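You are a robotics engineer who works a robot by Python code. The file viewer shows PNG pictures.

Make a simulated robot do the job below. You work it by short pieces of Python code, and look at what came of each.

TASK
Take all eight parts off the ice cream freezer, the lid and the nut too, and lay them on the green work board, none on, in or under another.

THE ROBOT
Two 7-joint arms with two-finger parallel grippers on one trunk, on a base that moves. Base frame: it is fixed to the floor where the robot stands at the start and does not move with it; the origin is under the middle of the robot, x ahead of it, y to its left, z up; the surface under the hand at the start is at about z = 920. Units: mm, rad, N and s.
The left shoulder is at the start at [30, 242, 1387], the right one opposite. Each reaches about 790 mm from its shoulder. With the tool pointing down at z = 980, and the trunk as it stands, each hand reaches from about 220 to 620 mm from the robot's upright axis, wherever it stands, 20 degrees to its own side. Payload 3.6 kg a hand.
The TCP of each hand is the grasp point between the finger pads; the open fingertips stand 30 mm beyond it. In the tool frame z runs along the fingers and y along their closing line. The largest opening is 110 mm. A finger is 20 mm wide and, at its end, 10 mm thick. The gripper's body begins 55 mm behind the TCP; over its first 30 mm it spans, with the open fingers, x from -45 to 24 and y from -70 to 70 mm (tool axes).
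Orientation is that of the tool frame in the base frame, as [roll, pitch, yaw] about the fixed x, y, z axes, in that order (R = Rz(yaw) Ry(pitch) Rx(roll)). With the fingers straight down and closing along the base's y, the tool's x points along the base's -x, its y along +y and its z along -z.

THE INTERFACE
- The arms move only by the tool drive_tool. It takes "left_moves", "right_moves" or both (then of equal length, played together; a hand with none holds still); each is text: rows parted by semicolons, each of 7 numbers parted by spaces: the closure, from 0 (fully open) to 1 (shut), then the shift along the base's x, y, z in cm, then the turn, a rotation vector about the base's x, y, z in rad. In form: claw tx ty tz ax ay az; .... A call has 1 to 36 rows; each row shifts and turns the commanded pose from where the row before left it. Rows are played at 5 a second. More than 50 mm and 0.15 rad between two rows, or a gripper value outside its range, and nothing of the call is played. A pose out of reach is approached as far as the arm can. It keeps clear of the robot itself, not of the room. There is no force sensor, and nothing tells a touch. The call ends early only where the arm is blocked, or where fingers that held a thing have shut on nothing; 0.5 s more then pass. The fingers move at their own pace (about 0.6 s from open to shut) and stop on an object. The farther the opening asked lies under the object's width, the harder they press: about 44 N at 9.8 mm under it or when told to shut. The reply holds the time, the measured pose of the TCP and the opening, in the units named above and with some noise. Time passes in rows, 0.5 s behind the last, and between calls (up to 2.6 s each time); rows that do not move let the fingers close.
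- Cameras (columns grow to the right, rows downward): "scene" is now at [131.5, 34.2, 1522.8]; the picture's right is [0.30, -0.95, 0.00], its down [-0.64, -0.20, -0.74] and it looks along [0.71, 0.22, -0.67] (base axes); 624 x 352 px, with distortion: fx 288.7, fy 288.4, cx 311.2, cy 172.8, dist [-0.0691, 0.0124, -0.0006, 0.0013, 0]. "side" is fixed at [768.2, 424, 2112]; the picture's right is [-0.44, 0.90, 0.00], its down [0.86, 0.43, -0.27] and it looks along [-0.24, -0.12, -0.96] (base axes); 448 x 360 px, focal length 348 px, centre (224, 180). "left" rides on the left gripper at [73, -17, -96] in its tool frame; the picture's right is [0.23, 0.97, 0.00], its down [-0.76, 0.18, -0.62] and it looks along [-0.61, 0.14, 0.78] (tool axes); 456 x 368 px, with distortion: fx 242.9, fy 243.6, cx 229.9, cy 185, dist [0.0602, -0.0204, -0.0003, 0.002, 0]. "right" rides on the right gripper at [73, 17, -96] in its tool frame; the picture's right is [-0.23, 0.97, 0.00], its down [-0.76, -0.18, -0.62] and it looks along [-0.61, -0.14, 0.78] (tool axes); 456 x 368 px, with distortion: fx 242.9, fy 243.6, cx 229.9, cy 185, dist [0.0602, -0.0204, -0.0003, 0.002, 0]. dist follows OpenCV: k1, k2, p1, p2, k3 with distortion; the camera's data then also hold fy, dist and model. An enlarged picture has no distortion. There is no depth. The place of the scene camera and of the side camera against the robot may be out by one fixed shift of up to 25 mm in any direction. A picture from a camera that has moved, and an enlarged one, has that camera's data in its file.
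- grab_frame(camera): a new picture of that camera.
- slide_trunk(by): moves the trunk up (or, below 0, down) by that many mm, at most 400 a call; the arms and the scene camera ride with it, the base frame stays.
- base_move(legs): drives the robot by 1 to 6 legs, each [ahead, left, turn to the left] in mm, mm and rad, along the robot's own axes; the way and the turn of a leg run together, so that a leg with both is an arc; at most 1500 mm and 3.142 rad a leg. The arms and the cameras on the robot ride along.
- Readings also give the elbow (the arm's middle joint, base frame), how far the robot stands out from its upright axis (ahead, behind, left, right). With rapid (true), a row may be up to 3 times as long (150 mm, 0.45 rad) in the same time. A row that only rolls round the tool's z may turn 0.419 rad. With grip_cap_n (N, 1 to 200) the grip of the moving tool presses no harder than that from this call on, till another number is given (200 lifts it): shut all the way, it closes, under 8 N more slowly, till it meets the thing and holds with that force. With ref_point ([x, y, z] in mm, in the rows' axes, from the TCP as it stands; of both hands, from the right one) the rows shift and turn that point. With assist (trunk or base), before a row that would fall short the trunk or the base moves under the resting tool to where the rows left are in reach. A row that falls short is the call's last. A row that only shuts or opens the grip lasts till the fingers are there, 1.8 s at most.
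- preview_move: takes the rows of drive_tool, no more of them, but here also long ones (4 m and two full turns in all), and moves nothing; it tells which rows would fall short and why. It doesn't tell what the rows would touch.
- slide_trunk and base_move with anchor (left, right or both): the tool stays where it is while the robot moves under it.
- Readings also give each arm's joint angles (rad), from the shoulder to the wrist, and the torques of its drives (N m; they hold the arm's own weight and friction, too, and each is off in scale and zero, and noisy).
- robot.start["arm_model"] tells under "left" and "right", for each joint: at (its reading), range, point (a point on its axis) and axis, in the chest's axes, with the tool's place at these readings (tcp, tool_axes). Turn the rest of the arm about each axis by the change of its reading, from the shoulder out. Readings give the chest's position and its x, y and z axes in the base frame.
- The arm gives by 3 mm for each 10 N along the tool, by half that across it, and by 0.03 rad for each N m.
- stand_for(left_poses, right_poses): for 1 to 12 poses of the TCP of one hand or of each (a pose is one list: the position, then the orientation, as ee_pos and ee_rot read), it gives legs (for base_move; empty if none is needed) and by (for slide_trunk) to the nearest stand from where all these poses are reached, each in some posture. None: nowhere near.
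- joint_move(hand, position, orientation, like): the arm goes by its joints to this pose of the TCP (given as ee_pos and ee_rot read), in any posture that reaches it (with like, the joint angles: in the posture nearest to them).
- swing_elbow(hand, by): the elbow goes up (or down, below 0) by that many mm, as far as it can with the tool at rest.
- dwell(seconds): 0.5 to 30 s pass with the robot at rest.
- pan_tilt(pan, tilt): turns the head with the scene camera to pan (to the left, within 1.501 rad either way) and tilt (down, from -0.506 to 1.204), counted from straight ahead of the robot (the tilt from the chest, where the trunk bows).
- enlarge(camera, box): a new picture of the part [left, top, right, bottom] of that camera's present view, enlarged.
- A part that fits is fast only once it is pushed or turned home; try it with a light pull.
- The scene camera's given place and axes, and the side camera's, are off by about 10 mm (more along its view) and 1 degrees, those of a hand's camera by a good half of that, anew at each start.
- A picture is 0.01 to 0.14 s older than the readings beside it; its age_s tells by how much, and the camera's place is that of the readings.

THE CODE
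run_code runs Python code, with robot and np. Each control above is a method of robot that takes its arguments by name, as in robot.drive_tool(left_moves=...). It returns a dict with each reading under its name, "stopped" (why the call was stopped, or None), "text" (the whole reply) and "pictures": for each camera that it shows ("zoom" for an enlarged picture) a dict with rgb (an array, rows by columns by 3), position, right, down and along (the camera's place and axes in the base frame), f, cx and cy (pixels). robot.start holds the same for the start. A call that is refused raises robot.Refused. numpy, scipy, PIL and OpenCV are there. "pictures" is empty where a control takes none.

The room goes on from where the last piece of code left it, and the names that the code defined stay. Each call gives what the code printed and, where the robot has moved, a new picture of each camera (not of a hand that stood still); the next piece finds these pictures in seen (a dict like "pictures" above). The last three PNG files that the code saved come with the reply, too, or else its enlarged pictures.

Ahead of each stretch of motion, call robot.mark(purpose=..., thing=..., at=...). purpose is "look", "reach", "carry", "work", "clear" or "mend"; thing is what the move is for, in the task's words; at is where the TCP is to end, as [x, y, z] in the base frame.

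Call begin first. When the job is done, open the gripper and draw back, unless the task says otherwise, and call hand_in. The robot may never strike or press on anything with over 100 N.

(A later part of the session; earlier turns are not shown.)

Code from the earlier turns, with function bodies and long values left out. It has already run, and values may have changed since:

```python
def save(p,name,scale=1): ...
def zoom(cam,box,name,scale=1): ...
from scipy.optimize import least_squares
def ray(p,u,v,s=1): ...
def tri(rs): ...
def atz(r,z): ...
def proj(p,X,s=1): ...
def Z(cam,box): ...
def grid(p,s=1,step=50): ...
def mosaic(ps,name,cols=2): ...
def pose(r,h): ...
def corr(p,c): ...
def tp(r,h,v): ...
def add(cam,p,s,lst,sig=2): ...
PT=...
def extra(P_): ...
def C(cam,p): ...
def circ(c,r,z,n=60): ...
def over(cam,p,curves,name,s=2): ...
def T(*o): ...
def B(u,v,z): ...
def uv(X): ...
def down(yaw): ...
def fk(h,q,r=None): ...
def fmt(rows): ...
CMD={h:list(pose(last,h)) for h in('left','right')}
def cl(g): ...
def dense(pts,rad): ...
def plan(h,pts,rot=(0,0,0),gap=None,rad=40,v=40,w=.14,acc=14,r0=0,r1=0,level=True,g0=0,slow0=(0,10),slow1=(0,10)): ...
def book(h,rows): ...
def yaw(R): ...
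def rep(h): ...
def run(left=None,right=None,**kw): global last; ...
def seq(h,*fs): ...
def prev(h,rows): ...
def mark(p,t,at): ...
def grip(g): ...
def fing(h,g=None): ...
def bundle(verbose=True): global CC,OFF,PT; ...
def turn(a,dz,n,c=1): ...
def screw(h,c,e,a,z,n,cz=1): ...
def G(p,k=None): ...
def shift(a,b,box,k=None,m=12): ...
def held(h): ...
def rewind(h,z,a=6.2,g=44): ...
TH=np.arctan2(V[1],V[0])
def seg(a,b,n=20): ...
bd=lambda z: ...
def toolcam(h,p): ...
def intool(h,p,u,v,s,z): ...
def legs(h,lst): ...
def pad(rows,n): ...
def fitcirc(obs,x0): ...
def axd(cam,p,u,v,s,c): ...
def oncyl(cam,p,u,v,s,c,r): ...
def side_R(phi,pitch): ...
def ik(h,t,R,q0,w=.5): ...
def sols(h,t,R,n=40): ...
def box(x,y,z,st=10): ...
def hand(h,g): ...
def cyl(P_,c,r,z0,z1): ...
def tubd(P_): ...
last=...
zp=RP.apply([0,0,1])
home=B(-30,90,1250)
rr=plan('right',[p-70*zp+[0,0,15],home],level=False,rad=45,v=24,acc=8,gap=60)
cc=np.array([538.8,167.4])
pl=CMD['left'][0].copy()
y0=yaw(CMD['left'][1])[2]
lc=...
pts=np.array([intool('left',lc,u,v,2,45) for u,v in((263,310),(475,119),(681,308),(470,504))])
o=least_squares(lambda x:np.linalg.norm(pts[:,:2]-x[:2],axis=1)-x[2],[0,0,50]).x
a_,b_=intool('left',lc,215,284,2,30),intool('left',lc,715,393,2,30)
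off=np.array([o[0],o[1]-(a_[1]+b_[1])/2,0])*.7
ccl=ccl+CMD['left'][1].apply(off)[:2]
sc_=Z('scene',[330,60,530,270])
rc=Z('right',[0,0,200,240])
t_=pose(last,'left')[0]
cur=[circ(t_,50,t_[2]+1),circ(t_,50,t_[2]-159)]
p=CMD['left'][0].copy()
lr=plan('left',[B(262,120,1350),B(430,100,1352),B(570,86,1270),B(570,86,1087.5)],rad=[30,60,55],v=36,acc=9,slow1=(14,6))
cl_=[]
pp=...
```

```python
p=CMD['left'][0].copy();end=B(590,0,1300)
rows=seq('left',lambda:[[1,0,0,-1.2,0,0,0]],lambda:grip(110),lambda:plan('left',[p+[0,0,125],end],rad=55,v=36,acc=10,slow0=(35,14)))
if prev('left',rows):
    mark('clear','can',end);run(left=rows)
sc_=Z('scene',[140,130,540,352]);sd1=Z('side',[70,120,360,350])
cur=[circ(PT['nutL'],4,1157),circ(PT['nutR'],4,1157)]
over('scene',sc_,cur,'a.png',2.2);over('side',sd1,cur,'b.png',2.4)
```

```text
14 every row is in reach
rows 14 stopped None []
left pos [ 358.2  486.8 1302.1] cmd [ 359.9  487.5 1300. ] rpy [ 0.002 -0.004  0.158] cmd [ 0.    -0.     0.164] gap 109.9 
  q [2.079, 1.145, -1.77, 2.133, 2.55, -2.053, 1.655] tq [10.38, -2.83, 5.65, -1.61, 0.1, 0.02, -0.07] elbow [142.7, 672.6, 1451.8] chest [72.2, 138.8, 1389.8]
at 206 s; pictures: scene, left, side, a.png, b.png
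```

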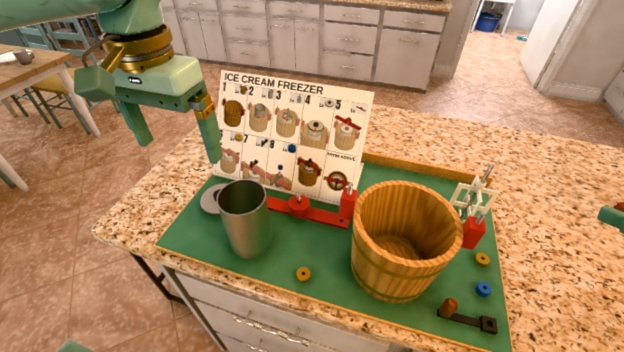

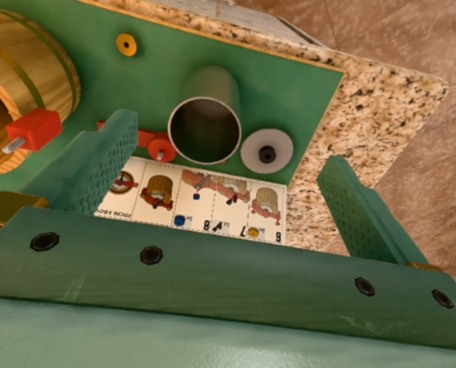

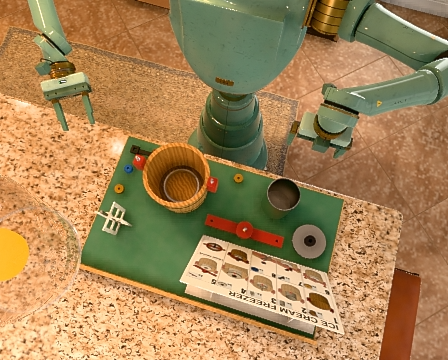

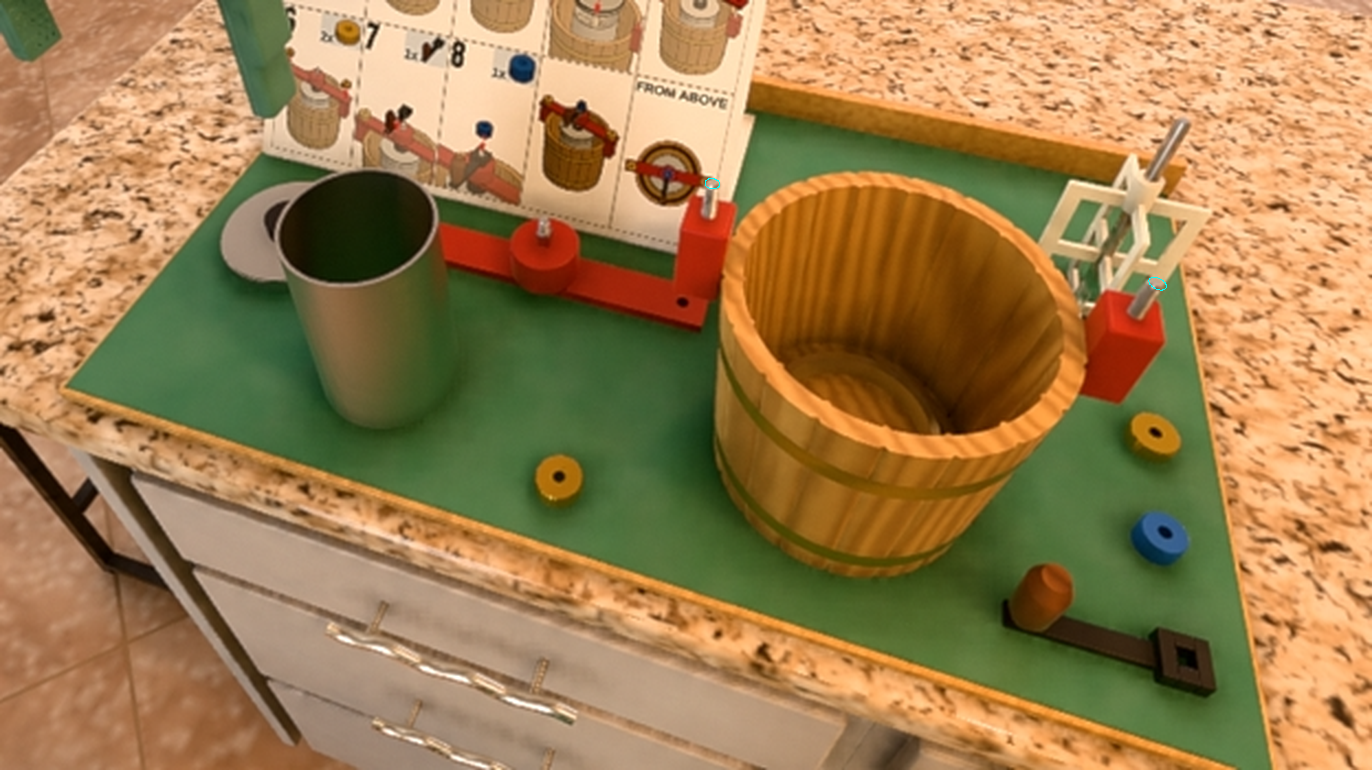

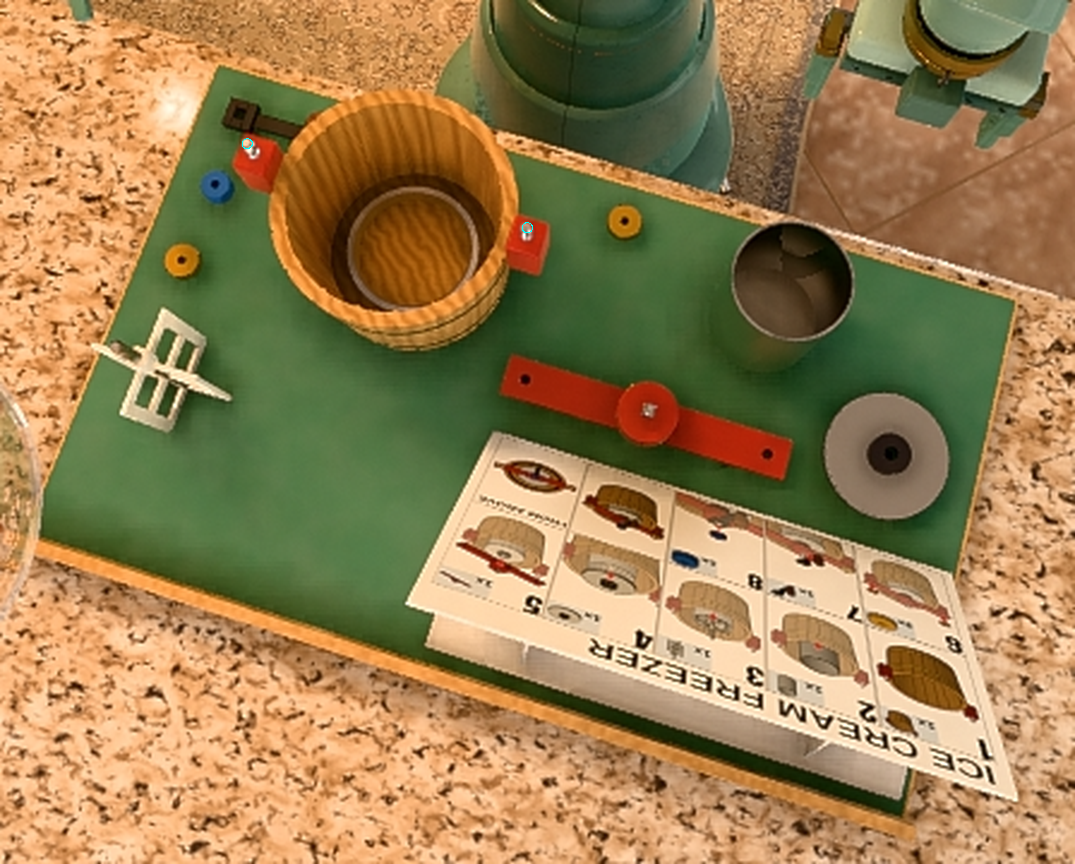

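Request:
hand_in()

```text
Handed in.
```

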